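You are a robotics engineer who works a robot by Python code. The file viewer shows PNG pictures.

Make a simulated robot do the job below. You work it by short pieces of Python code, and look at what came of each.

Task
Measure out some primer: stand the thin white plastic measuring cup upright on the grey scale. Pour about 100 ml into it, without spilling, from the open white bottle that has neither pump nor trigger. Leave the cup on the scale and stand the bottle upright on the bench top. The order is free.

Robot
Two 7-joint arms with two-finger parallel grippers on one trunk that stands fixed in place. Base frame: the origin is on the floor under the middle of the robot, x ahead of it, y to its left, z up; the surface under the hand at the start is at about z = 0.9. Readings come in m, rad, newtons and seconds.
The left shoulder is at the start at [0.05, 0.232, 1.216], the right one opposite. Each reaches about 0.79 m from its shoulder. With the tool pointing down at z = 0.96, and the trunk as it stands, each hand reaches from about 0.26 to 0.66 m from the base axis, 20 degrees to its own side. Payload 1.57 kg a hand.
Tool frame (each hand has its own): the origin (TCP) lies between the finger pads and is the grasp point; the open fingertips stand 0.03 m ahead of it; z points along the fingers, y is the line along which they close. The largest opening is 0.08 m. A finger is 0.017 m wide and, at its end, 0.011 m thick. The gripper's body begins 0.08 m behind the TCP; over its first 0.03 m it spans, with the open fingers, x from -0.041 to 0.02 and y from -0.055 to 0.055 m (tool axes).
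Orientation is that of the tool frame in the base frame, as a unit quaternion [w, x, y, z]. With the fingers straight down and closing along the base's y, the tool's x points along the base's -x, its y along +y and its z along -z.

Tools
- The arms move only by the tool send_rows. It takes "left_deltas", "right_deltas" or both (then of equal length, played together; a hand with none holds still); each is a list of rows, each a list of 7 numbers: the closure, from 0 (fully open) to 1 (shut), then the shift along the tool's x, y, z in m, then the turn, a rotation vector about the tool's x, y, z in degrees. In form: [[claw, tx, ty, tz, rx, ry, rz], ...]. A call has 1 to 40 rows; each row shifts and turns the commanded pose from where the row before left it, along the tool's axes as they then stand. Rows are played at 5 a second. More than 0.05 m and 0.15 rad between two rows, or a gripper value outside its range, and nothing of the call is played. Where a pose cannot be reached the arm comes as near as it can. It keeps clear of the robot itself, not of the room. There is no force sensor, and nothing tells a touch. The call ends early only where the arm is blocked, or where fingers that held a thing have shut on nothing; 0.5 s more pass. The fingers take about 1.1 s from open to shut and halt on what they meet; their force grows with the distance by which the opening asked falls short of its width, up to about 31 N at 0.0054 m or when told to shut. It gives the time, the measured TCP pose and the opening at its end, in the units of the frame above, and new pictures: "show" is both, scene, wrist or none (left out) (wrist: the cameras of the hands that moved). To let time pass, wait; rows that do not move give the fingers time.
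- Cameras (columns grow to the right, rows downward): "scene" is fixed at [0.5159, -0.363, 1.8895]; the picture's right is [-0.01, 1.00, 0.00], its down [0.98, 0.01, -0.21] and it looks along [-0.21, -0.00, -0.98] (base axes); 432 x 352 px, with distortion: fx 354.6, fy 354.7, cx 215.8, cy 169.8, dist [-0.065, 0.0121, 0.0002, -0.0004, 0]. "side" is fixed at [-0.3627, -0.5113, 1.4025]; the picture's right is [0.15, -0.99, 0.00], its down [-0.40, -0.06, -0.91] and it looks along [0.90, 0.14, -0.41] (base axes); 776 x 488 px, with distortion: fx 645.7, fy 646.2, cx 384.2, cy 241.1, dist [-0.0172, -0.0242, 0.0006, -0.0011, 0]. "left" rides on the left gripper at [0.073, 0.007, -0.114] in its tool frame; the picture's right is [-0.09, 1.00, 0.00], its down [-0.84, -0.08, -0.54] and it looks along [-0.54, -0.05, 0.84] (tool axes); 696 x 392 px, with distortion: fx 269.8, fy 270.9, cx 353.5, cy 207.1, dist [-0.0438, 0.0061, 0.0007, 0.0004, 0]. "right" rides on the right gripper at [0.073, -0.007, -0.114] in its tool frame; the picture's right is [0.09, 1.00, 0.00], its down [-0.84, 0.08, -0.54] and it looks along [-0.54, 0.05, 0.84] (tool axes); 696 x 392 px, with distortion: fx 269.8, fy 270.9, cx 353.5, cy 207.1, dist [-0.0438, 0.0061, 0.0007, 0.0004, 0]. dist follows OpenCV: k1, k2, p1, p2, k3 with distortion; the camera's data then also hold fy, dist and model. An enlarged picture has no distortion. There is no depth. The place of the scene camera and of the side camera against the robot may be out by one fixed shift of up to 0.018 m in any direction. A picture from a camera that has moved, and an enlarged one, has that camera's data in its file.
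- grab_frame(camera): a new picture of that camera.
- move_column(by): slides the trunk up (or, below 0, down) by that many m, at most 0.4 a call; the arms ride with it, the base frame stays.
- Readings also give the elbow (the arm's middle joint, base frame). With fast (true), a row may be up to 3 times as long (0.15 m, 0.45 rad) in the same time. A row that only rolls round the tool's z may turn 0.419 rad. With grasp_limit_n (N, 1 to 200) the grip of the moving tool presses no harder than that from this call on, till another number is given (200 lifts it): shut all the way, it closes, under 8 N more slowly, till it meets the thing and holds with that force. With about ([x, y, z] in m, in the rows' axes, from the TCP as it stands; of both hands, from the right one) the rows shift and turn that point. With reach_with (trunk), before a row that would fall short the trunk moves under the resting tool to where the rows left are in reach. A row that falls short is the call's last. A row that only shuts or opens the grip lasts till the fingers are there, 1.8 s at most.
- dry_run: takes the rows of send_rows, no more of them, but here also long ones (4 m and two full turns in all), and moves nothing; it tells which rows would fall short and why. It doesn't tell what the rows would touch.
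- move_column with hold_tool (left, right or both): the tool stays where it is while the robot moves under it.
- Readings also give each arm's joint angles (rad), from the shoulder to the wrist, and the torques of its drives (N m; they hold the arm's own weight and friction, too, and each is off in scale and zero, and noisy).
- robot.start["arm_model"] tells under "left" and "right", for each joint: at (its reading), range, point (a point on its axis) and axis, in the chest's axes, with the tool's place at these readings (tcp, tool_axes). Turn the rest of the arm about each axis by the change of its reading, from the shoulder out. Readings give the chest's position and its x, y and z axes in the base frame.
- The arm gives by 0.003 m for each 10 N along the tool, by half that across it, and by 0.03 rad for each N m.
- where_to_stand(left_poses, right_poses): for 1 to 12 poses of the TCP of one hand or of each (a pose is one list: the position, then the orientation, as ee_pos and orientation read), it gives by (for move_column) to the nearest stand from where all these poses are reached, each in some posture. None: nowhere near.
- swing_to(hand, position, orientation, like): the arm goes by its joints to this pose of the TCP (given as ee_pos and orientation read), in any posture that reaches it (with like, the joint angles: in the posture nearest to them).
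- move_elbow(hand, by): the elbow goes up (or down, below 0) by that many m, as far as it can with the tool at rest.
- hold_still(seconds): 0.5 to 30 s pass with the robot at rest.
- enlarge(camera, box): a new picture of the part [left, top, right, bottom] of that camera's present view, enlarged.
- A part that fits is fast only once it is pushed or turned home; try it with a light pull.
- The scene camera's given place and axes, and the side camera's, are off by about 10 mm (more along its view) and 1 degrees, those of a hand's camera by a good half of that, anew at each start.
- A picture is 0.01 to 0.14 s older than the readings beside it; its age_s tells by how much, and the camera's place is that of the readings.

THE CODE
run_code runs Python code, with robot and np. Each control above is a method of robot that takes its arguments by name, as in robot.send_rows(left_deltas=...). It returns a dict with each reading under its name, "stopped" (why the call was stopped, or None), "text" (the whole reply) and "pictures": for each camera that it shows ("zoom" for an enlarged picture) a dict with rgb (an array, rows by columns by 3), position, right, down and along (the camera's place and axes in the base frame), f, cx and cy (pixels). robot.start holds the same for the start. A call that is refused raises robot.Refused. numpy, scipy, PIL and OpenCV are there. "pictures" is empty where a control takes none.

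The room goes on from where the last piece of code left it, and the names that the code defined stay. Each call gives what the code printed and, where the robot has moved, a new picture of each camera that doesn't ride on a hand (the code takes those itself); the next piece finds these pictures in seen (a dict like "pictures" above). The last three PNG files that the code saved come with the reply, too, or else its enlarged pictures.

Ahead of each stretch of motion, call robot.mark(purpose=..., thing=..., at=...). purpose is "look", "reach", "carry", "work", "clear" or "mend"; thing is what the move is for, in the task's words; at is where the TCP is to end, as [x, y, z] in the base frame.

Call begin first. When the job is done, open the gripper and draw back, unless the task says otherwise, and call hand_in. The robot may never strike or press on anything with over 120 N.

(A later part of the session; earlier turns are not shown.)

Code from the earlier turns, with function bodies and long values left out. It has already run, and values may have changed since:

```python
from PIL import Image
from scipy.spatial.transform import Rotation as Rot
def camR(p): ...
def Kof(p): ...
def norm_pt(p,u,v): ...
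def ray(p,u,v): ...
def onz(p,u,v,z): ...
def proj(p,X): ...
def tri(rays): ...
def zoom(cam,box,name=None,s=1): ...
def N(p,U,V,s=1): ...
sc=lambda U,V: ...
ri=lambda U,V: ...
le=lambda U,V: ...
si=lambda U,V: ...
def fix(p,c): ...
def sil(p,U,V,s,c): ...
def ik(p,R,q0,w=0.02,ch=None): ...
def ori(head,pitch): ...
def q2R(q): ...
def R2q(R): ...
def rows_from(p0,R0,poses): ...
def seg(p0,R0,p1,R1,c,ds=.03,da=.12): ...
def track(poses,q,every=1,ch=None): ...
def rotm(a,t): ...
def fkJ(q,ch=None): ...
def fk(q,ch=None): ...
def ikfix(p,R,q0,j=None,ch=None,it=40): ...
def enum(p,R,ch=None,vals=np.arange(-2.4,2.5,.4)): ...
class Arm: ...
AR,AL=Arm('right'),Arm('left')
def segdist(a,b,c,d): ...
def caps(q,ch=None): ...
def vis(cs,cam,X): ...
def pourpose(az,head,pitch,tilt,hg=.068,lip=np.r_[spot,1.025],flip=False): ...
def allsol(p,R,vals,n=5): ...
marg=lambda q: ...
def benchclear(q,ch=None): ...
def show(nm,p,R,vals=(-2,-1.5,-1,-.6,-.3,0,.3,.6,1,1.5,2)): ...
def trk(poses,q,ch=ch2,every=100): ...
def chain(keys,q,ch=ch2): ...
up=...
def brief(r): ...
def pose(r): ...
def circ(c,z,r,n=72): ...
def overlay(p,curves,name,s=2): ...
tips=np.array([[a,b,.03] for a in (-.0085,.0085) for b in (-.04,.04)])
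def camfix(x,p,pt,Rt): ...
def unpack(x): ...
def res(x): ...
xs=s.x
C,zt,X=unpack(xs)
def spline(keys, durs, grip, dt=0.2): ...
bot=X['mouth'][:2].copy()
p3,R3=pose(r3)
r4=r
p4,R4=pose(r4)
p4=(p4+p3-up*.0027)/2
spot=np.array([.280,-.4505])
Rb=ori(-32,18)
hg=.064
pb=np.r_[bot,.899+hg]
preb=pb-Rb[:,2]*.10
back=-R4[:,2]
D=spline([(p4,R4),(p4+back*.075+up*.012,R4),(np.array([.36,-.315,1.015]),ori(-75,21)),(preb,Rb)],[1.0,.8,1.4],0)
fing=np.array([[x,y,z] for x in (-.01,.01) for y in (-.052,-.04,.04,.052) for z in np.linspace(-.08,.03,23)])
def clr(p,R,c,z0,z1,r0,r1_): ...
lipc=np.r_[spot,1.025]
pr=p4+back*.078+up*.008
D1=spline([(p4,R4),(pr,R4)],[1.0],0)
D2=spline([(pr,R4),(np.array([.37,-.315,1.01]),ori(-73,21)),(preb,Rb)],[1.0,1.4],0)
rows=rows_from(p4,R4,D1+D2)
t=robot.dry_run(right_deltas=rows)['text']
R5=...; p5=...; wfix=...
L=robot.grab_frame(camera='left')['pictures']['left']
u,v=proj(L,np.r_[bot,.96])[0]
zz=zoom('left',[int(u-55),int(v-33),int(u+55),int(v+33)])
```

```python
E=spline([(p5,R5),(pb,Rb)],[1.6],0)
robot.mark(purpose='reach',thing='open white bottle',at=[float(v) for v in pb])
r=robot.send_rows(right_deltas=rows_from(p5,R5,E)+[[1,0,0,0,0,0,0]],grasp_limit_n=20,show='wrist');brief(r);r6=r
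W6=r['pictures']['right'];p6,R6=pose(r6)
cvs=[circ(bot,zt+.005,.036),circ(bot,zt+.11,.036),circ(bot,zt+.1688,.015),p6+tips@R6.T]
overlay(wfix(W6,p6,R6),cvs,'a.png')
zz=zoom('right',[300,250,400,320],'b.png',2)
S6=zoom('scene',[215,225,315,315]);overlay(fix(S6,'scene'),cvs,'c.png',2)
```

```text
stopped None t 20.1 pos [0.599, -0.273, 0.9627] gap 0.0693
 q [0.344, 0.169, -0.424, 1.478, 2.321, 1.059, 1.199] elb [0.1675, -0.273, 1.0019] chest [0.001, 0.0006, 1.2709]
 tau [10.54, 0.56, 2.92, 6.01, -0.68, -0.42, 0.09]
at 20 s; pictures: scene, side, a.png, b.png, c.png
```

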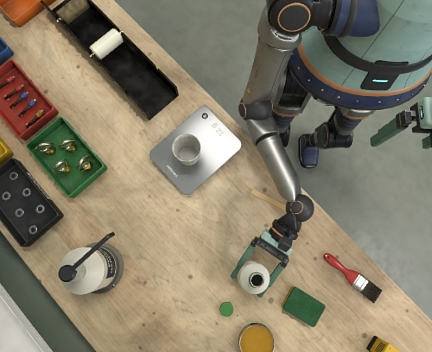

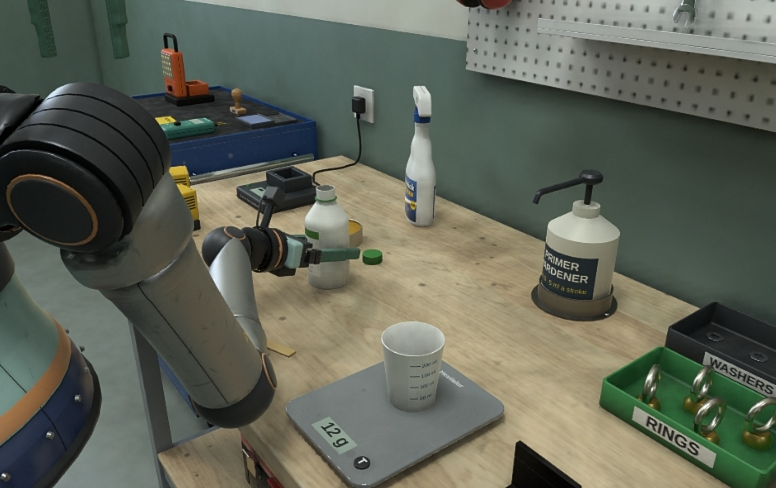

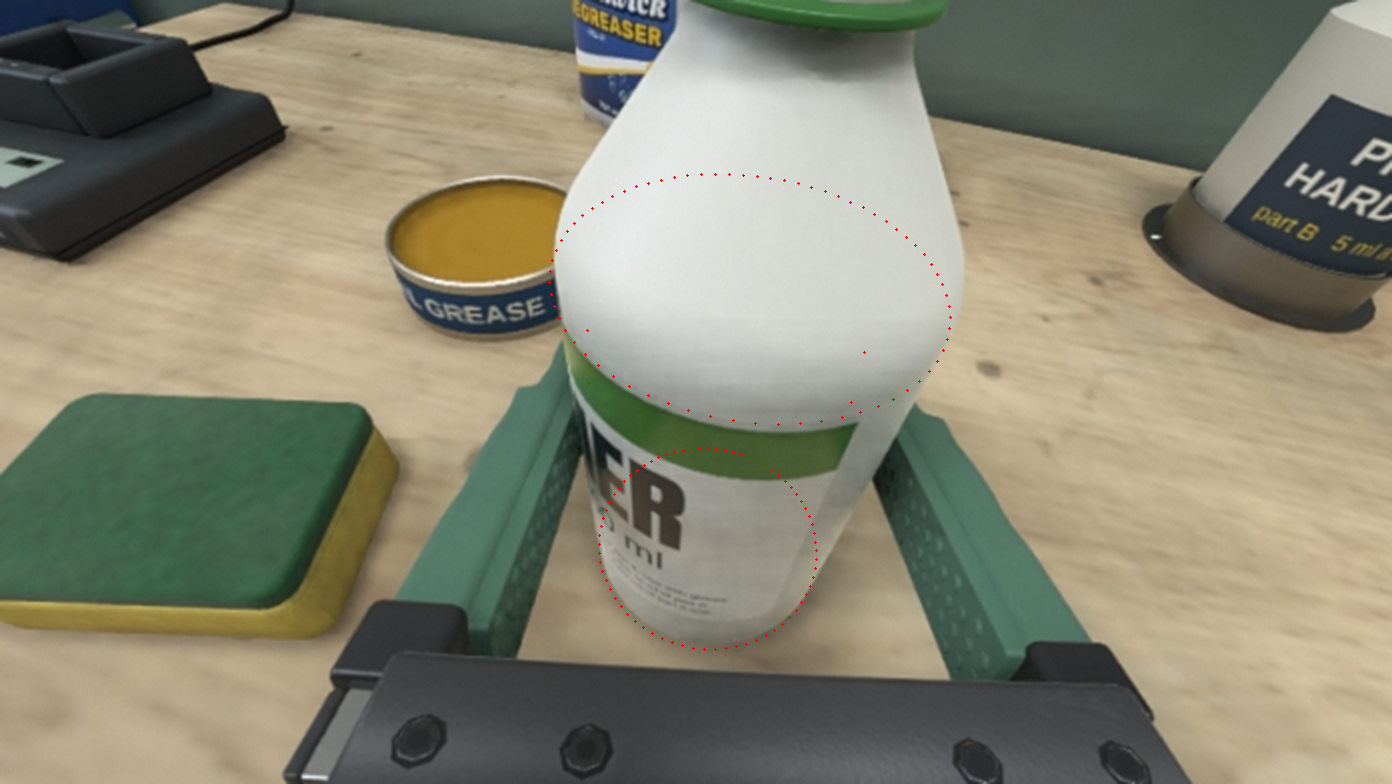

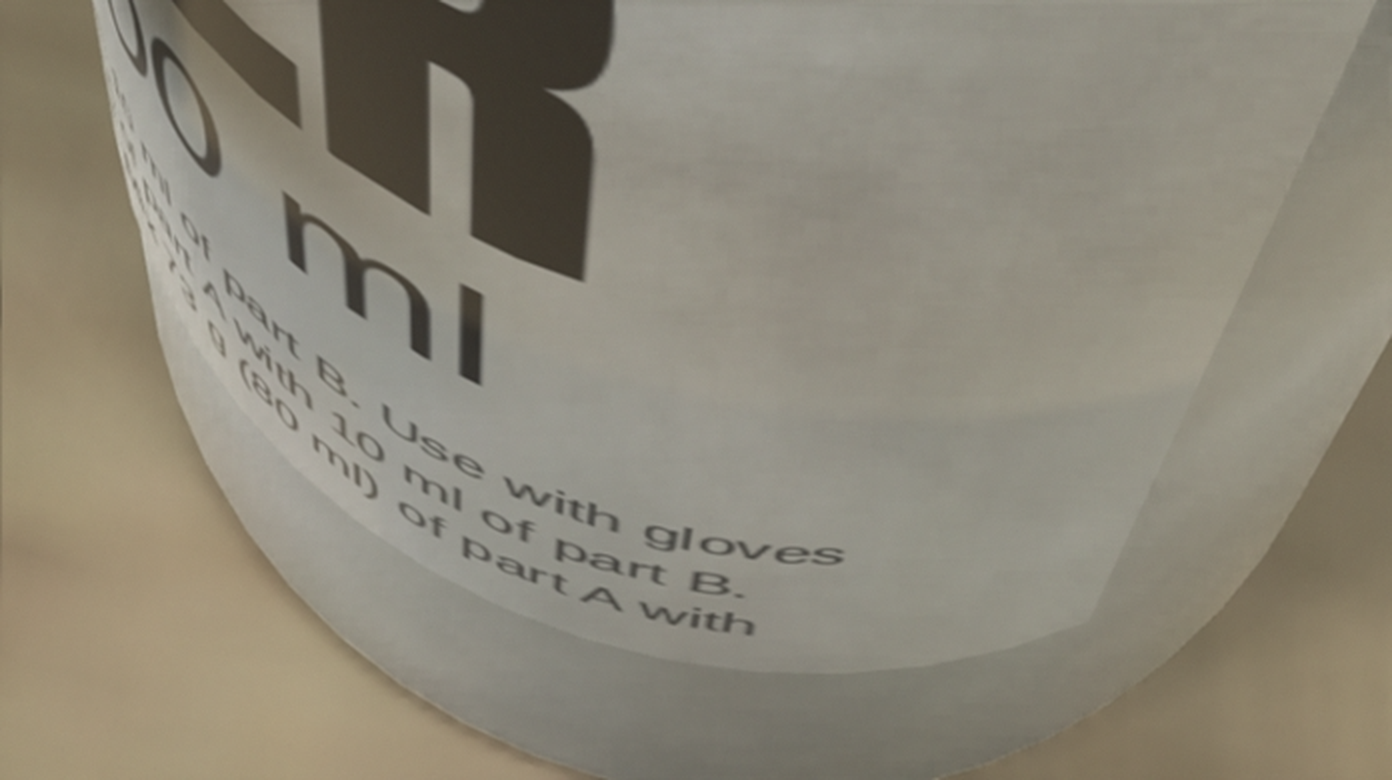

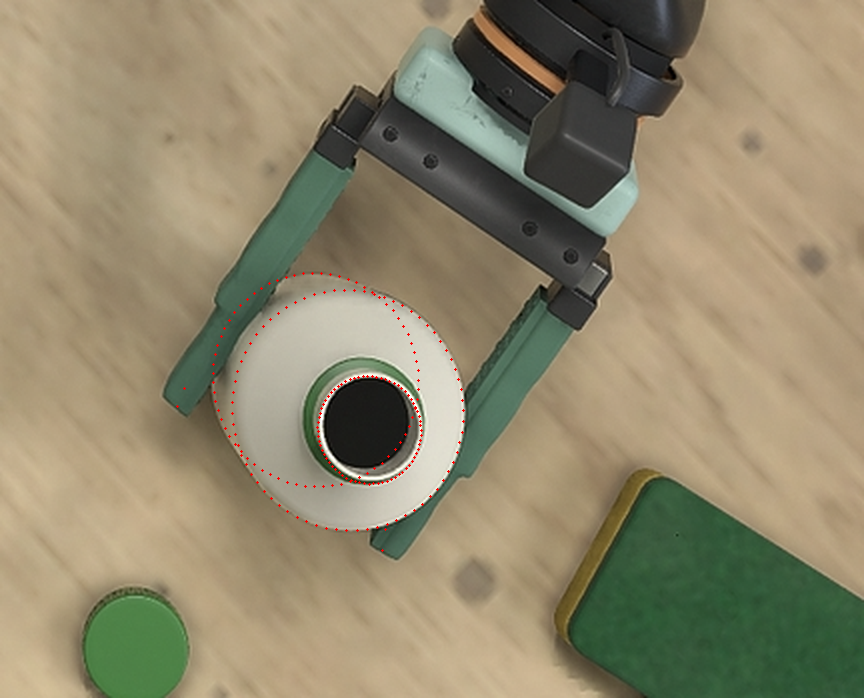

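```python
Hs=np.array([0,.110,.115,.120,.130,.145,.148,.168]);Ro=np.array([.036,.036,.0353,.0334,.0269,.016,.015,.015])
g=np.mgrid[-.036:.0361:.0005,.002:.168:.0005];gx,gz=g[0].ravel(),g[1].ravel()
wv=2*np.sqrt(np.maximum(0,(np.interp(gz,Hs,Ro)-.0014)**2-gx**2))*.0005**2*1e6
def Vret(th,head=0):
    t=np.radians(th);h=(gz-.168)*np.cos(t)-(gx-.0136)*np.sin(t);return wv[h<head].sum()
print(wv.sum());print([(t,round(Vret(t)),round(Vret(t,.004))) for t in range(40,101,4)])
Hc=np.r_[np.linspace(0,.168,169)];Rc_=np.interp(Hc,Hs,Ro);Rc_[(Hc>.1485)&(Hc<.1535)]=.0182
zrim=1.0025
def lipz(th,s=-.013,c=.009):
    t=np.radians(th);a=.168-Hc;dr=Rc_-.015
    S=s-a*np.sin(t)+dr*np.cos(t);Z=-a*np.cos(t)-dr*np.sin(t)
    for z in np.arange(.2,.0,-.0005):
        if np.hypot(S+.0368,Z+z).min()<c: return z
    return 0
print([(t,round(lipz(t),3),round(lipz(t,-.02),3)) for t in range(40,101,5)])
za=fix(zoom('side',[350,310,480,420]),'side');zb=fix(zoom('scene',[155,118,220,180]),'scene');CUP0=(za,zb)
cvs=[circ(spot,zrim,.0368),circ(spot,zrim-.085,.0274)]
overlay(za,cvs,'a.png');overlay(zb,cvs,'b.png',3)
```

```text
501.56766445532827
[(40, 495, 498), (44, 494, 497), (48, 491, 496), (52, 485, 493), (56, 476, 487), (60, 464, 478), (64, 448, 465), (68, 425, 447), (72, 392, 420), (76, 341, 376), (80, 279, 317), (84, 214, 253), (88, 151, 189), (92, 93, 127), (96, 43, 72), (100, 15, 32)]
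[(40, np.float64(0.075), np.float64(0.066)), (45, np.float64(0.066), np.float64(0.058)), (50, np.float64(0.058), np.float64(0.048)), (55, np.float64(0.051), np.float64(0.037)), (60, np.float64(0.042), np.float64(0.028)), (65, np.float64(0.034), np.float64(0.022)), (70, np.float64(0.028), np.float64(0.018)), (75, np.float64(0.023), np.float64(0.016)), (80, np.float64(0.019), np.float64(0.015)), (85, np.float64(0.015), np.float64(0.013)), (90, np.float64(0.012), np.float64(0.012)), (95, np.float64(0.009), np.float64(0.01)), (100, np.float64(0.007), np.float64(0.009))]
at 20 s; pictures: a.png, b.png
```

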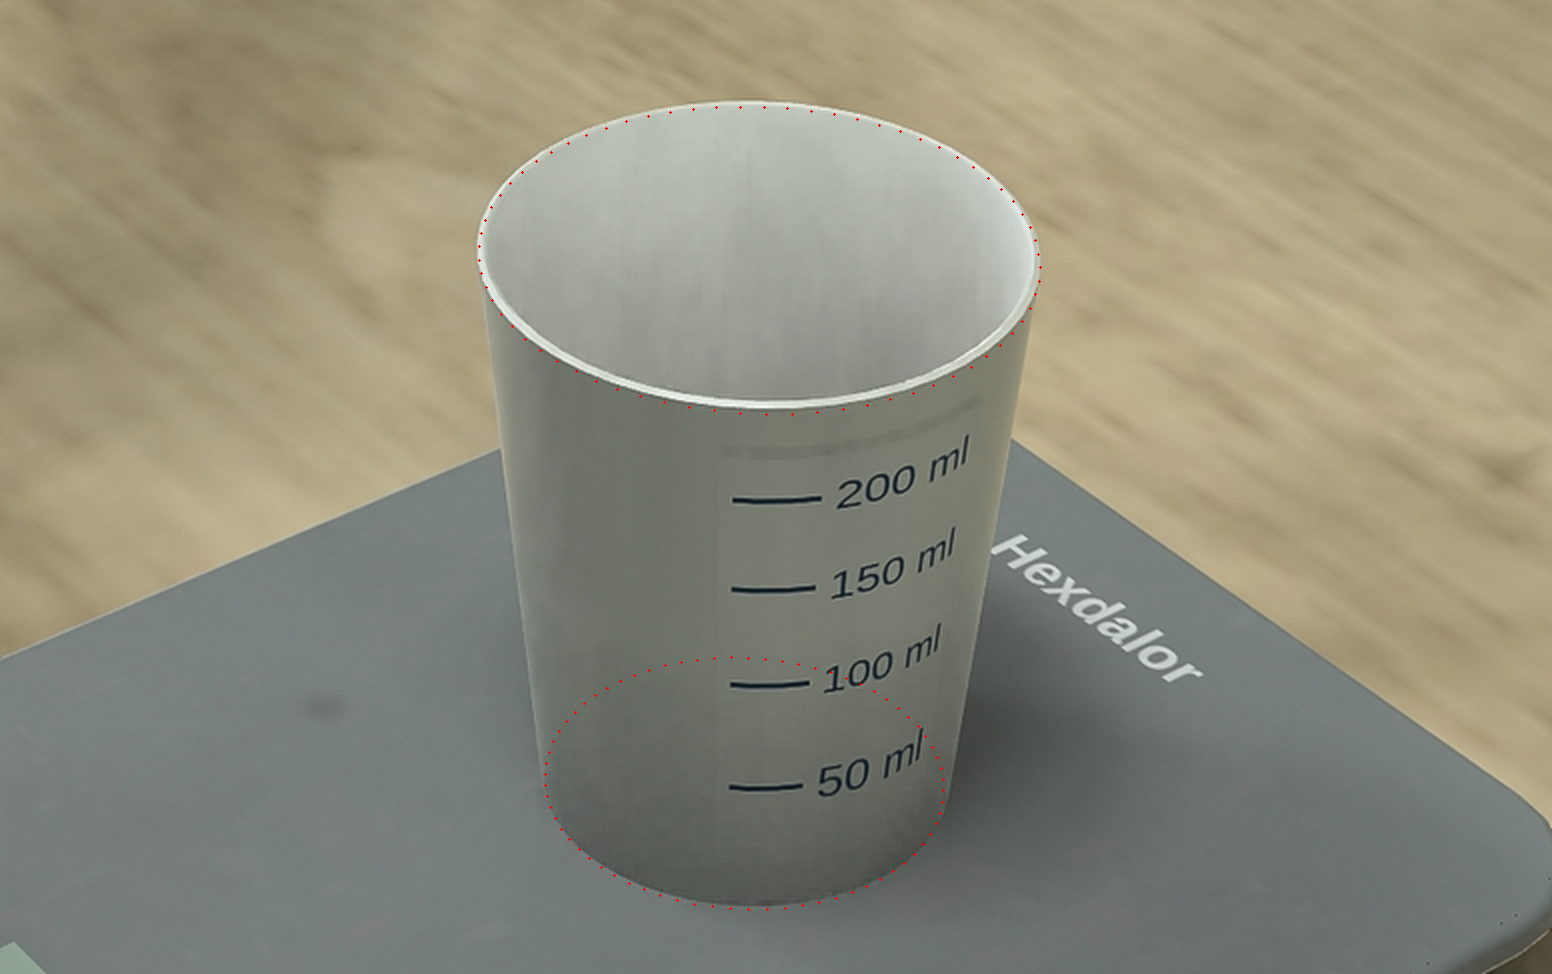

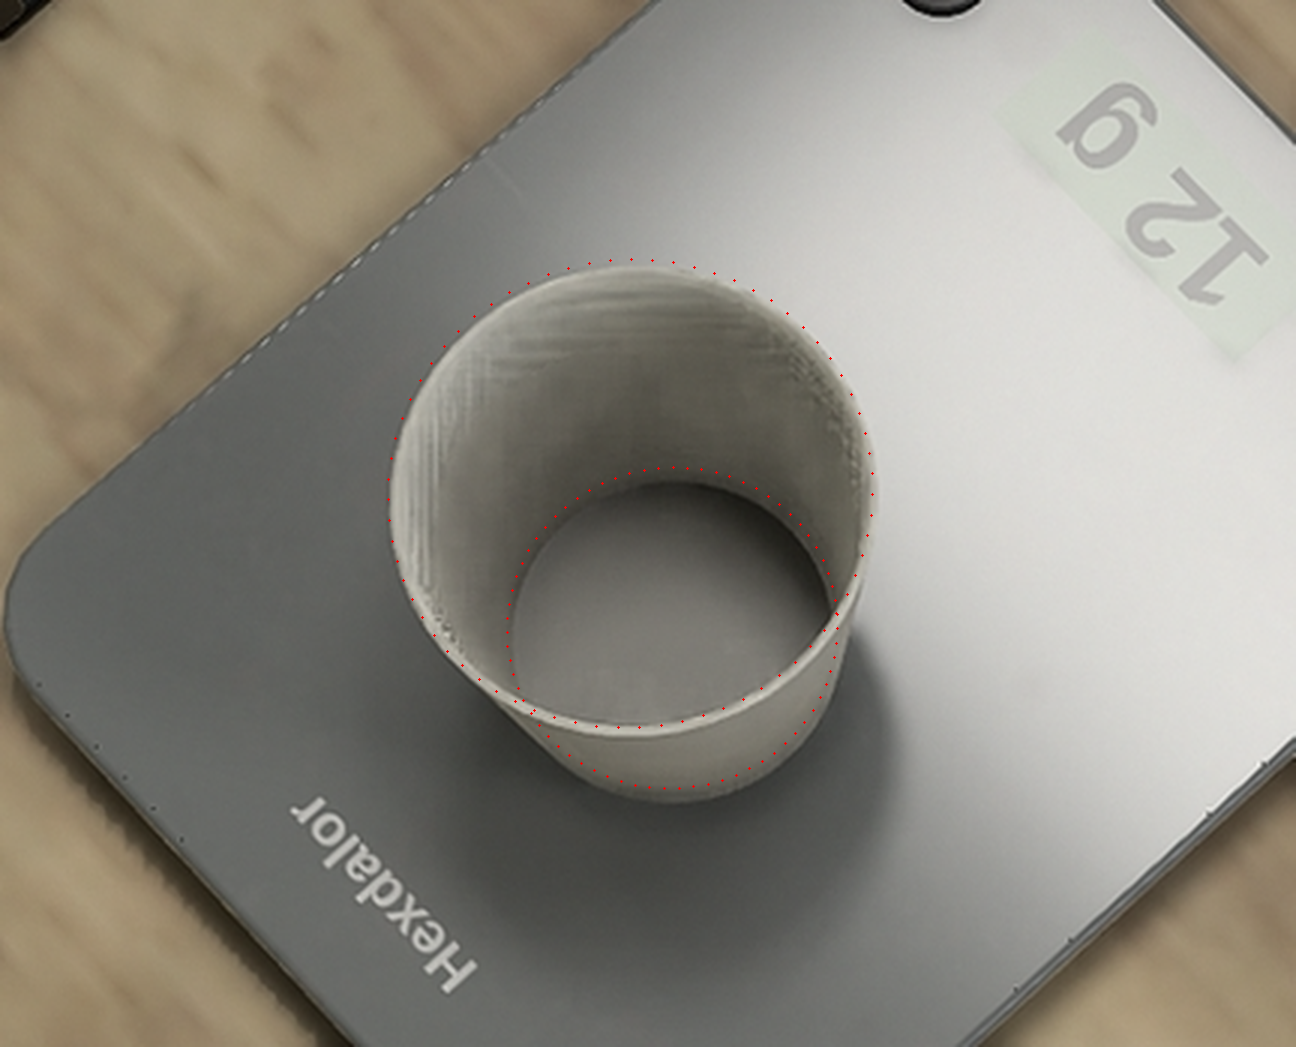

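```python
spot=np.array([.2813,-.4505]);zrim=1.0028
AZ,HD=168,248;dv=np.array([np.cos(np.radians(AZ)),np.sin(np.radians(AZ)),0]);axv=np.cross(up,dv)
ths=np.arange(30,101,5);LZ=np.array([max(lipz(t),.015) for t in ths])
hg=.0637;corr=np.zeros(3)
def PP(th,s=-.013,dz=0): return pourpose(AZ,HD,18,th,hg,np.r_[spot,zrim+np.interp(th,ths,LZ)+dz]+dv*s+corr)
from scipy.interpolate import PchipInterpolator
def spl2(K,durs,grip=1):
    # keys: x,y,z,heading,tilt
    T=np.r_[0,np.cumsum(durs)];n=int(round(T[-1]/.2));Y=np.array(K)
    f=PchipInterpolator(np.r_[-1,T,T[-1]+1],np.vstack([Y[0],Y,Y[-1]]))
    return [(y[:3],rotm(axv,np.radians(y[4]))@ori(y[3],18),grip) for y in f(np.arange(1,n+1)/n*T[-1])]
F=spl2([np.r_[pb,-32,0],np.r_[pb+[-.008,-.008,.045],-35,0],np.r_[.47,-.425,1.022,-88,6],np.r_[PP(35,-.035)[0],HD-360,35],np.r_[PP(55)[0],HD-360,55]],[.8,1.8,1.2,1.2])
ub=ori(0,18).T@up   # bottle axis in the tool frame
def botpts(p,R,hs=Hc[::4],rs=Rc_[::4],n=24):
    u=R@ub;e1=R[:,1];e2=np.cross(u,e1);t=np.linspace(0,2*np.pi,n,endpoint=False)
    return np.concatenate([p+u*(h-hg)+r*(np.outer(np.cos(t),e1)+np.outer(np.sin(t),e2)) for h,r in zip(hs,rs)])
def cupdist(P):
    h=np.clip(P[:,2],zrim-.085,zrim);rad=.0274+.0094*(h-zrim+.085)/.085
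    return np.hypot(np.maximum(0,np.linalg.norm(P[:,:2]-spot,axis=1)-rad),P[:,2]-h).min()
hand=np.vstack([fing,[[x,y,z] for x in (-.041,0,.02) for y in (-.055,0,.055) for z in (-.08,-.11)],[[.073+x,-.007+y,-.114+z] for x in(-.025,.025) for y in (-.02,.02) for z in (-.03,.01)]])
for p,R,c in F[::2]+[(*PP(t),1) for t in (65,75,85,95)]:
    P=botpts(p,R);print(np.round(p,3),'tilt %.0f'%np.degrees(np.arccos(min(1,(R@ub)[2]))),'low %.3f cup %.3f hand-cup %.3f nozzle %.3f'%(P[:,2].min(),cupdist(P),cupdist(p+hand@R.T),np.linalg.norm(P-[.508,-.592,1.095],axis=1).min()))
rows=rows_from(pb,Rb,F);print(len(rows),np.max([np.linalg.norm(x[4:]) for x in rows]))
ext=[(*PP(t),1) for t in (60,65,70,75,80,85,90,95,75,55)]
print(robot.dry_run(right_deltas=rows_from(pb,Rb,F+ext))['text'])
q=trk(F+ext[:8],np.array(r6['right_joint angles']),every=5)
print(p6-pb,np.degrees(Rot.from_matrix(R6@Rb.T).as_rotvec()))
```

```text
[ 0.598 -0.273  0.969] tilt 0 low 0.906 cup 0.290 hand-cup 0.236 nozzle 0.305
[ 0.594 -0.277  0.999] tilt 0 low 0.936 cup 0.284 hand-cup 0.231 nozzle 0.294
[ 0.585 -0.287  1.011] tilt 0 low 0.947 cup 0.273 hand-cup 0.224 nozzle 0.282
[ 0.564 -0.315  1.016] tilt 1 low 0.952 cup 0.241 hand-cup 0.208 nozzle 0.249
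[ 0.534 -0.355  1.019] tilt 2 low 0.954 cup 0.198 hand-cup 0.179 nozzle 0.205
[ 0.501 -0.395  1.021] tilt 4 low 0.955 cup 0.154 hand-cup 0.138 nozzle 0.164
[ 0.47  -0.425  1.022] tilt 6 low 0.955 cup 0.119 hand-cup 0.102 nozzle 0.140
[ 0.436 -0.447  1.02 ] tilt 13 low 0.950 cup 0.083 hand-cup 0.065 nozzle 0.136
[ 0.402 -0.465  1.016] tilt 25 low 0.943 cup 0.046 hand-cup 0.034 nozzle 0.147
[ 0.386 -0.473  1.012] tilt 35 low 0.939 cup 0.027 hand-cup 0.024 nozzle 0.153
[ 0.386 -0.473  1.009] tilt 44 low 0.939 cup 0.020 hand-cup 0.029 nozzle 0.151
[ 0.386 -0.473  1.007] tilt 52 low 0.940 cup 0.012 hand-cup 0.034 nozzle 0.147
[ 0.386 -0.473  1.006] tilt 55 low 0.940 cup 0.009 hand-cup 0.036 nozzle 0.144
[ 0.393 -0.474  1.007] tilt 65 low 0.947 cup 0.009 hand-cup 0.050 nozzle 0.132
[ 0.396 -0.475  1.013] tilt 75 low 0.962 cup 0.009 hand-cup 0.054 nozzle 0.118
[ 0.397 -0.475  1.024] tilt 85 low 0.983 cup 0.009 hand-cup 0.046 nozzle 0.107
[ 0.394 -0.475  1.042] tilt 95 low 1.002 cup 0.013 hand-cup 0.043 nozzle 0.100
25 7.592702421213951
every row is in reach
   [ 0.585 -0.287  1.011] [ 0.36  0.16 -0.39  1.62  2.35  1.22  1.08] elb [ 0.17 -0.27  1.  ] wr [ 0.43 -0.17  1.08] marg 0.49 bench 0.053
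   [ 0.517 -0.376  1.02 ] [ 0.38  0.11 -0.26  1.57  2.08  1.56  1.26] elb [ 0.18 -0.26  1.  ] wr [ 0.44 -0.19  1.08] marg 0.44 bench 0.053
   [ 0.436 -0.447  1.02 ] [ 0.38  0.12 -0.07  1.54  1.95  1.8   1.52] elb [ 0.18 -0.26  1.  ] wr [ 0.45 -0.25  1.08] marg 0.20 bench 0.053
   [ 0.386 -0.473  1.011] [0.25 0.1  0.06 1.71 1.96 1.78 1.95] elb [ 0.14 -0.26  0.99] wr [ 0.41 -0.28  1.08] marg 0.18 bench 0.053
   [ 0.386 -0.473  1.006] [0.18 0.09 0.06 1.76 1.95 1.68 2.22] elb [ 0.12 -0.26  0.98] wr [ 0.39 -0.27  1.07] marg 0.18 bench 0.053
   [ 0.397 -0.475  1.018] [0.13 0.09 0.06 1.8  1.9  1.54 2.65] elb [ 0.11 -0.26  0.98] wr [ 0.38 -0.27  1.06] marg 0.18 bench 0.053
   [ 0.394 -0.475  1.042] [0.1  0.1  0.05 1.86 1.85 1.49 2.87] elb [ 0.1  -0.26  0.98] wr [ 0.37 -0.27  1.07] marg 0.13 bench 0.053
[ 0.0002 -0.0005 -0.0003] [ 0.1641 -0.2596 -0.1375]
at 20 s; pictures: scene, side
```

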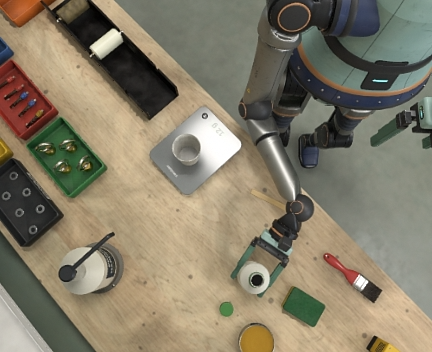

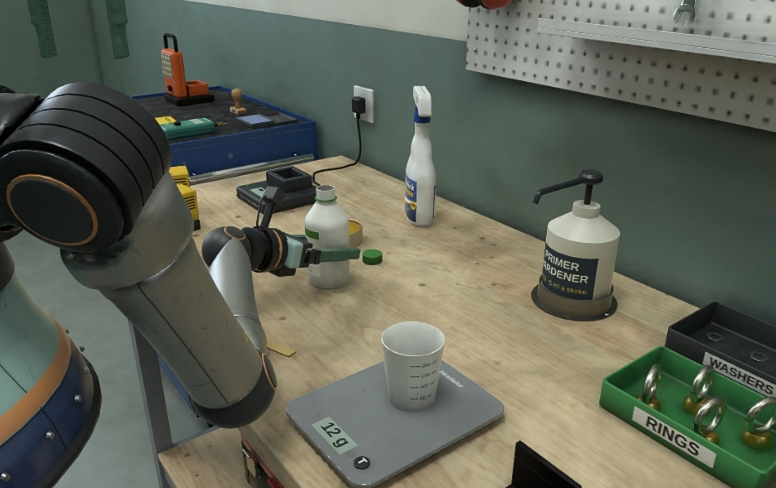

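```python
F=spl2([np.r_[pb,-32,0],np.r_[pb+[-.008,-.008,.045],-35,0],np.r_[.47,-.425,1.022,-88,6],np.r_[PP(33,-.045,.003)[0],HD-360,33],np.r_[PP(50,-.019,.005)[0],HD-360,50]],[.8,1.8,1.2,1.2])
rows=rows_from(pb,Rb,F);t=robot.dry_run(right_deltas=rows)['text'];print(t,min(cupdist(botpts(p,R)) for p,R,c in F))
def mouthc(p,R,h=.168,r=.015): return botpts(p,R,[h],[r],48)
def look(r,sbox=[340,235,520,365]):
    p,R=pose(r);cvs=[circ(spot,zrim,.0368),mouthc(p,R),mouthc(p,R,.005,.036)]
    za=fix(zoom('side',sbox),'side');zb=fix(zoom('scene',[140,118,250,225]),'scene')
    overlay(za,cvs,'a.png');overlay(zb,cvs,'b.png',3);return za,zb
if 'every row' in t:
    robot.mark(purpose='carry',thing='open white bottle',at=[float(v) for v in F[-1][0]])
    r=robot.send_rows(right_deltas=rows,show='wrist');brief(r);r7=r;cur=F[-1][:2]
    p7,R7=pose(r);print(p7-cur[0],np.degrees(Rot.from_matrix(R7@cur[1].T).as_rotvec()))
    W7=r['pictures']['right'];za,zb=look(r)
    Image.fromarray(np.vstack([W6['rgb'],W7['rgb']])).save('c.png')
```

```text
every row is in reach 0.016760890623803155
stopped None t 25.4 pos [0.3893, -0.4715, 1.0104] gap 0.0693
 q [0.234, -0.052, 0.185, 1.74, 1.826, 1.578, 2.087] elb [0.1365, -0.2183, 0.9891] chest [0.0012, 0.0004, 1.2706]
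 tau [8.21, 2.37, -0.21, 6.91, -1.3, -0.74, 0.15]
[ 0.0018  0.0016 -0.0003] [-0.0795 -0.1472 -0.3624]
at 25 s; pictures: scene, side, a.png, b.png, c.png
```

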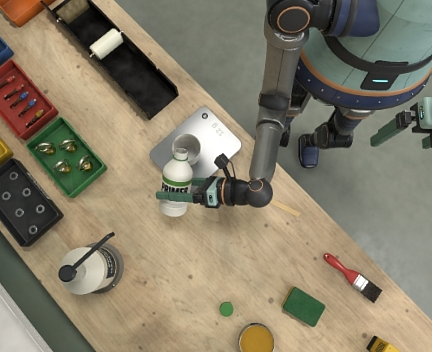

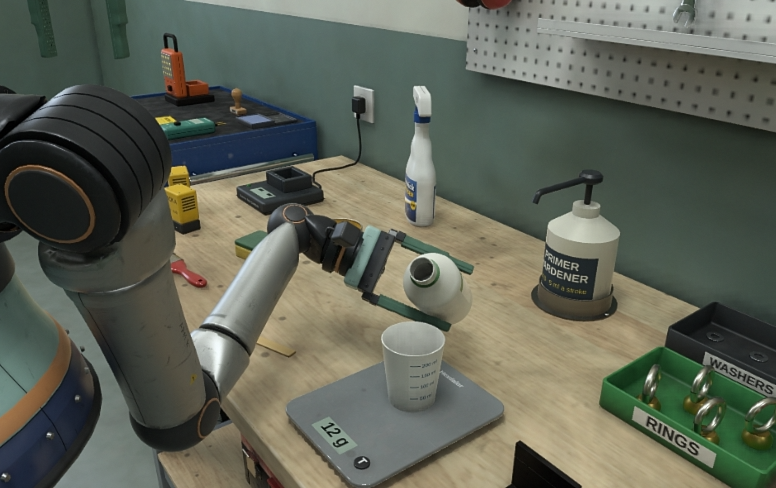

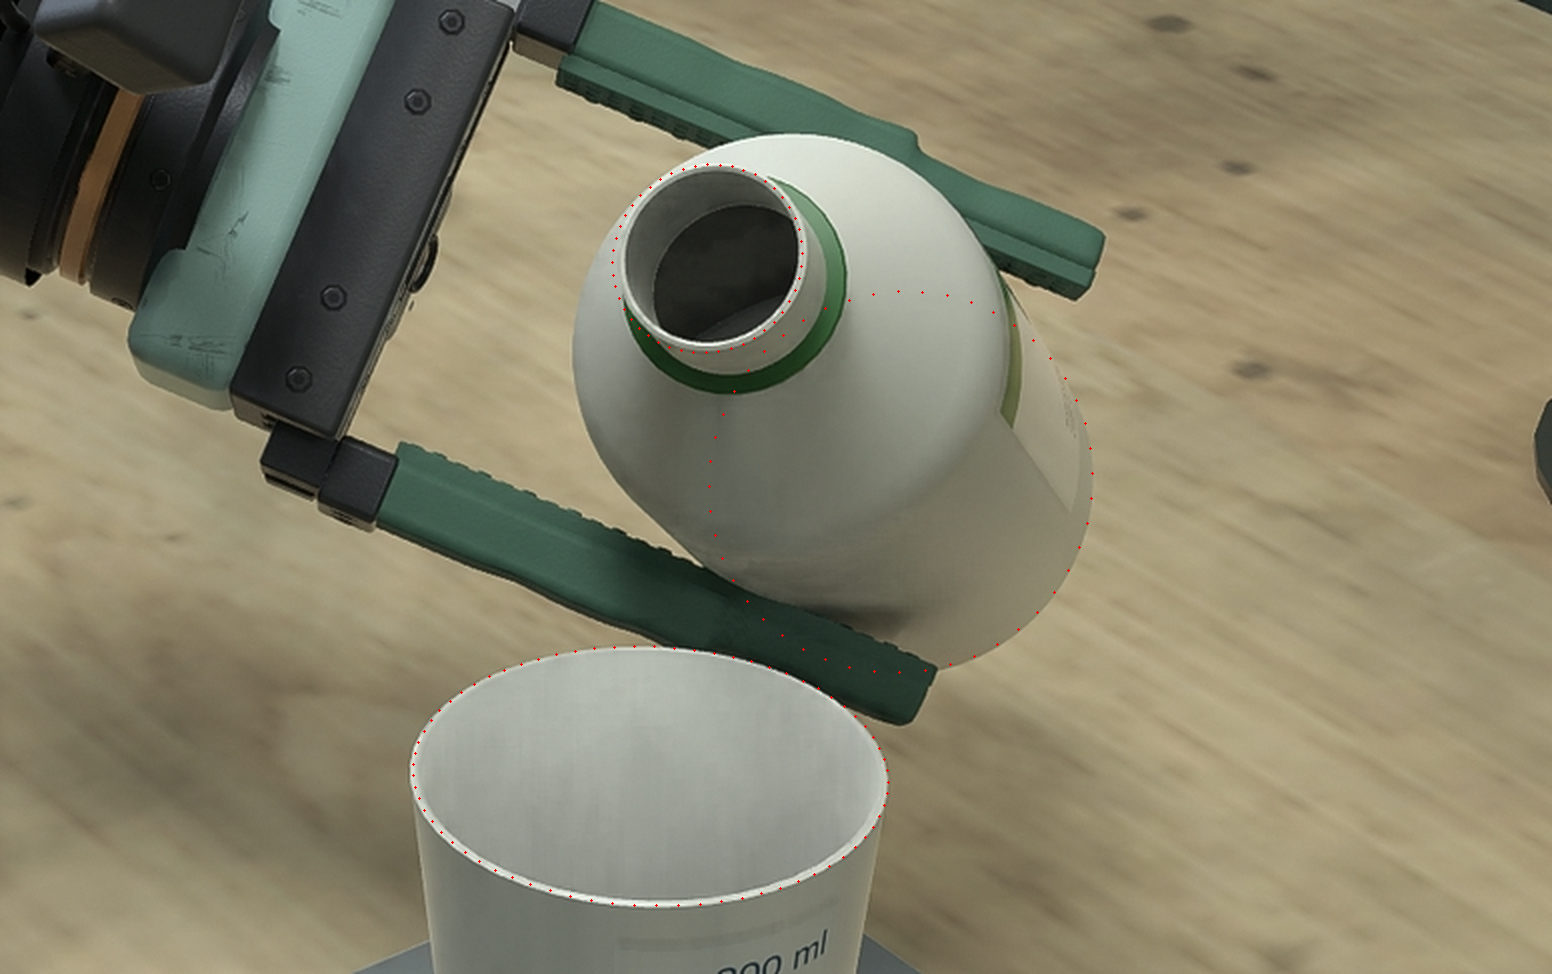

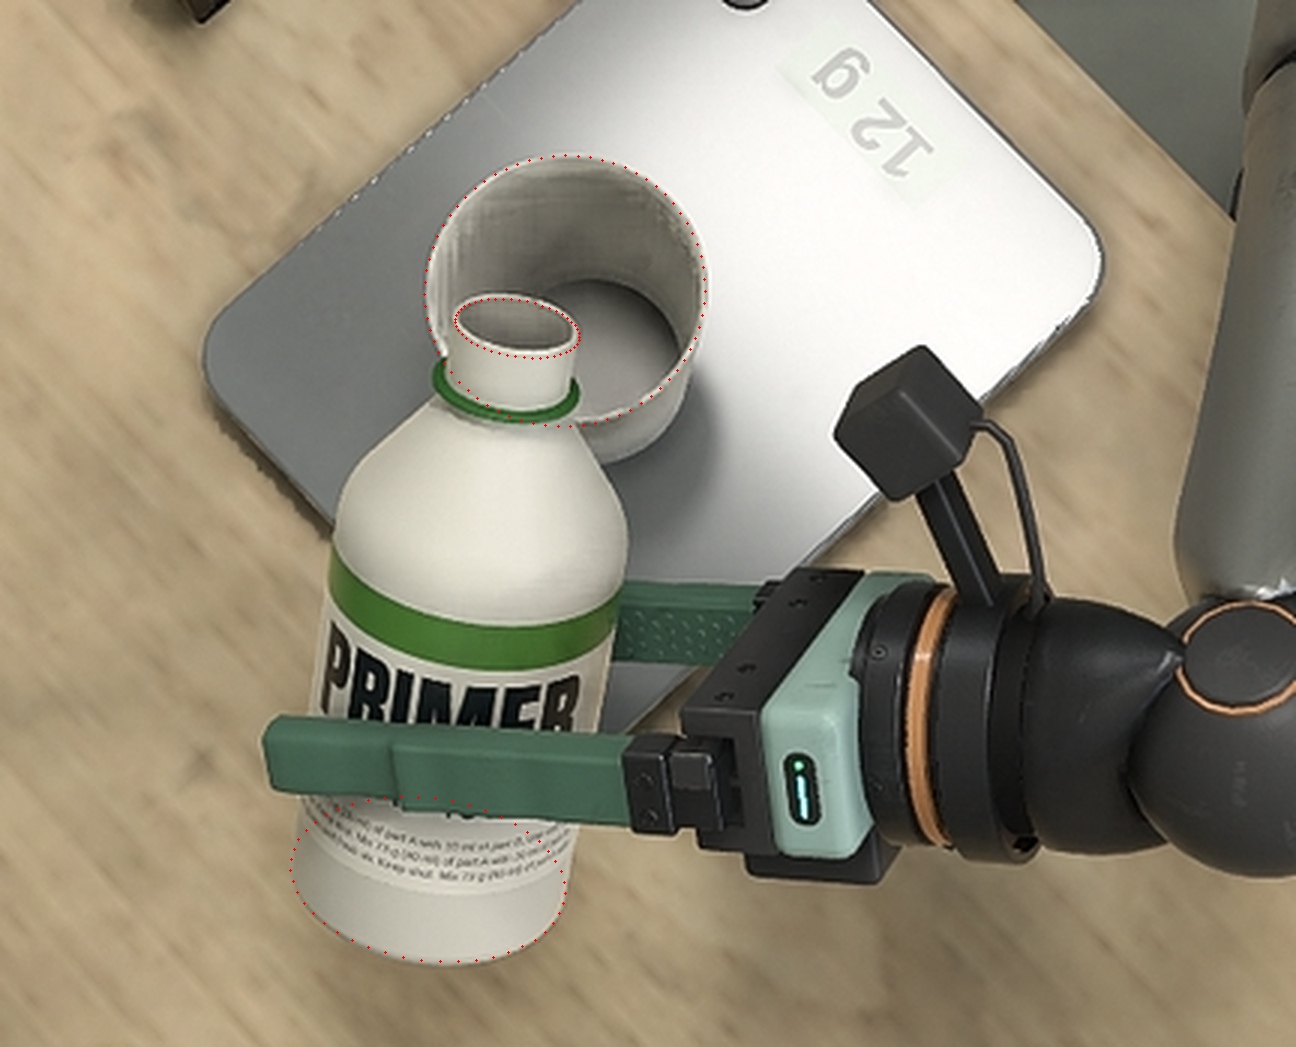

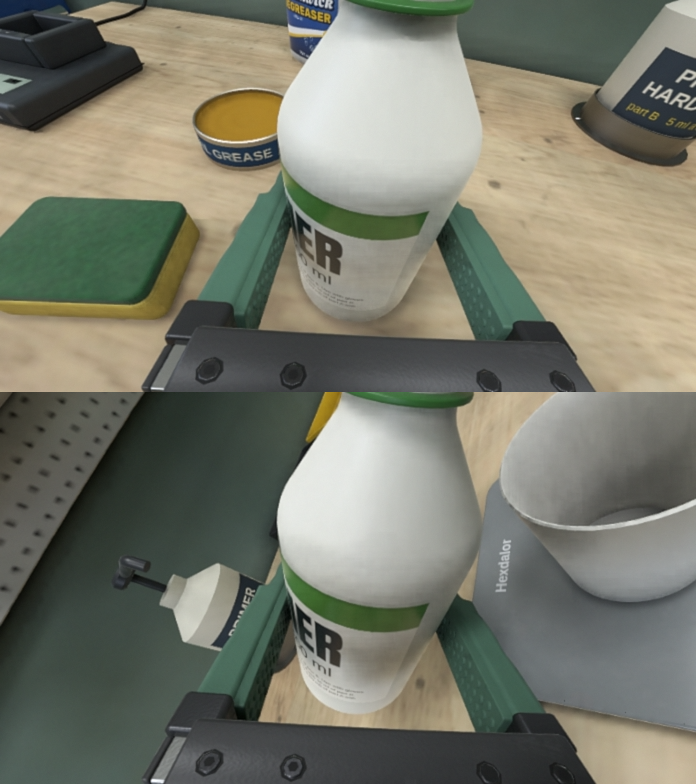

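```python
zm=fix(zoom('side',[385,245,460,292]),'side')
im=np.clip((zm['rgb']/255.)**.5*300,0,255).astype(np.uint8);Image.fromarray(im).save('a.png')
u7=R7@ub;b7=p7-u7*hg
def hitwall(p,U,V,b,u):
    o,d=ray(p,U,V);ts=np.arange(.7,1.0,.0002);P=o+ts[:,None]*d;h=(P-b)@u;rr=np.linalg.norm(P-b-h[:,None]*u,axis=1)
    i=np.where((h<.14)&((rr>np.interp(h,Hs,Ro)-.0014)|(h<.002)))[0][0];return P[i],h[i]
def vol_at(z,b,u):
    t=np.arccos(u[2]);return wv[b[2]+gz*np.cos(t)-gx*np.sin(t)<z].sum()
for U,V in [(700,333),(730,311),(770,298)]:
    P,h=hitwall(za,U/2,V/2,b7,u7);print(P,h,vol_at(P[2],b7,u7))
zz=zoom('scene',[155,195,195,222],'b.png',3)
```

```text
[ 0.4183 -0.4449  1.0079] 0.044771694535709276 218.57108174332774
[ 0.4256 -0.4496  1.0091] 0.03925025057951912 225.22465593148095
[ 0.4348 -0.4561  1.0076] 0.030345366603309172 216.61449545787335
at 25 s; pictures: a.png, b.png
```

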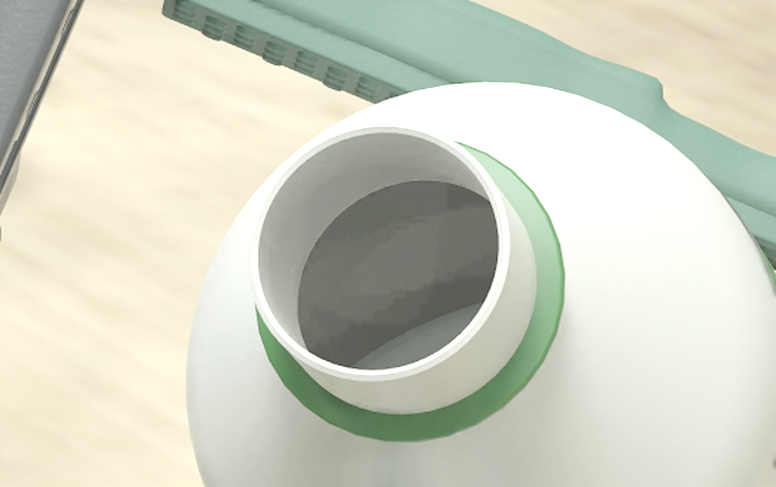

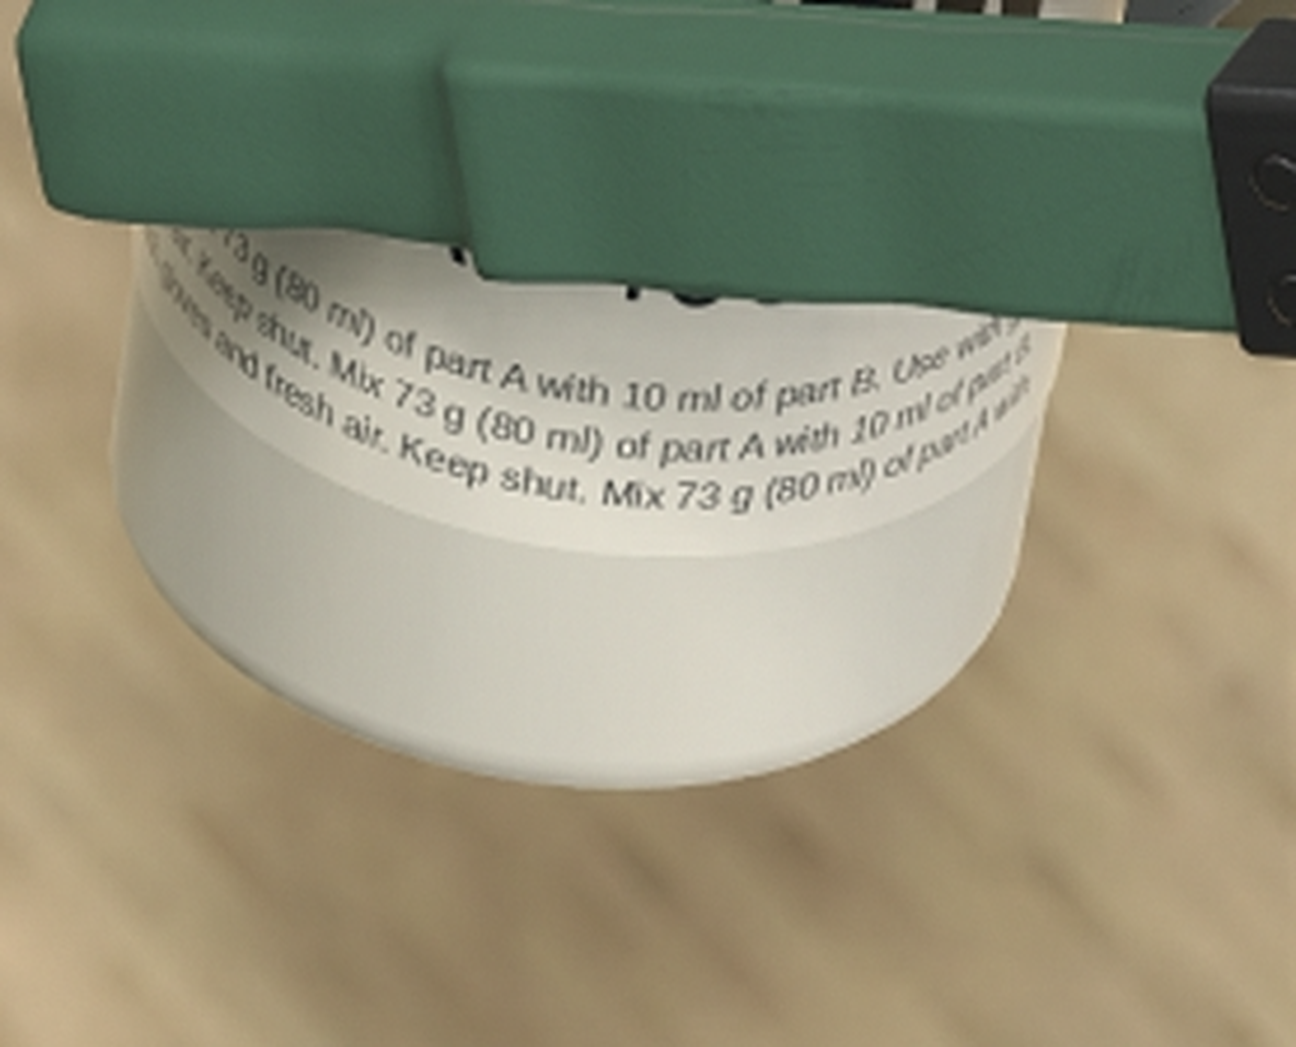

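```python
def smooth(a,b,n): t=np.arange(1,n+1)/n;return a+(b-a)*(3*t**2-2*t**3)
G=[(*PP(th,s_,dz),1) for th,s_,dz in zip(smooth(50,77,14),smooth(-.019,-.013,14),smooth(.005,0,14))]
rows=rows_from(*cur,G);t=robot.dry_run(right_deltas=rows_from(*cur,G+[(*PP(t),1) for t in (80,85,90,95,98,80)]))['text'];print(t,min(cupdist(botpts(p,R)) for p,R,c in G))
def tilt_of(r): return np.degrees(np.arccos((pose(r)[1]@ub)[2]))
def tilt_q(r): return np.degrees(np.arccos((AR.fkJ(np.array(r['right_joint angles']))[1]@ub)[2]))
if 'every row' in t:
    robot.mark(purpose='work',thing='pour primer from the open white bottle into the measuring cup',at=[float(v) for v in PP(90)[0]])
    r=robot.send_rows(right_deltas=rows,show='wrist');brief(r);cur=G[-1][:2];th_cur=77
    print(tilt_of(r),tilt_q(r),pose(r)[0]-cur[0])
    za,zb=look(r,[340,270,500,380]);Image.fromarray(r['pictures']['right']['rgb']).save('c.png')
```

```text
every row is in reach 0.009010278842991881
stopped None t 28.4 pos [0.3964, -0.4727, 1.0148] gap 0.0693
 q [0.154, -0.045, 0.162, 1.787, 1.806, 1.435, 2.562] elb [0.118, -0.2218, 0.9815] chest [0.0012, 0.0005, 1.2706]
 tau [7.92, 2.1, 0.29, 6.25, -1.32, -0.6, 0.21]
76.84842144470987 76.81455182301401 [-0.0003  0.0023 -0.0006]
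at 29 s; pictures: scene, side, a.png, b.png, c.png
```

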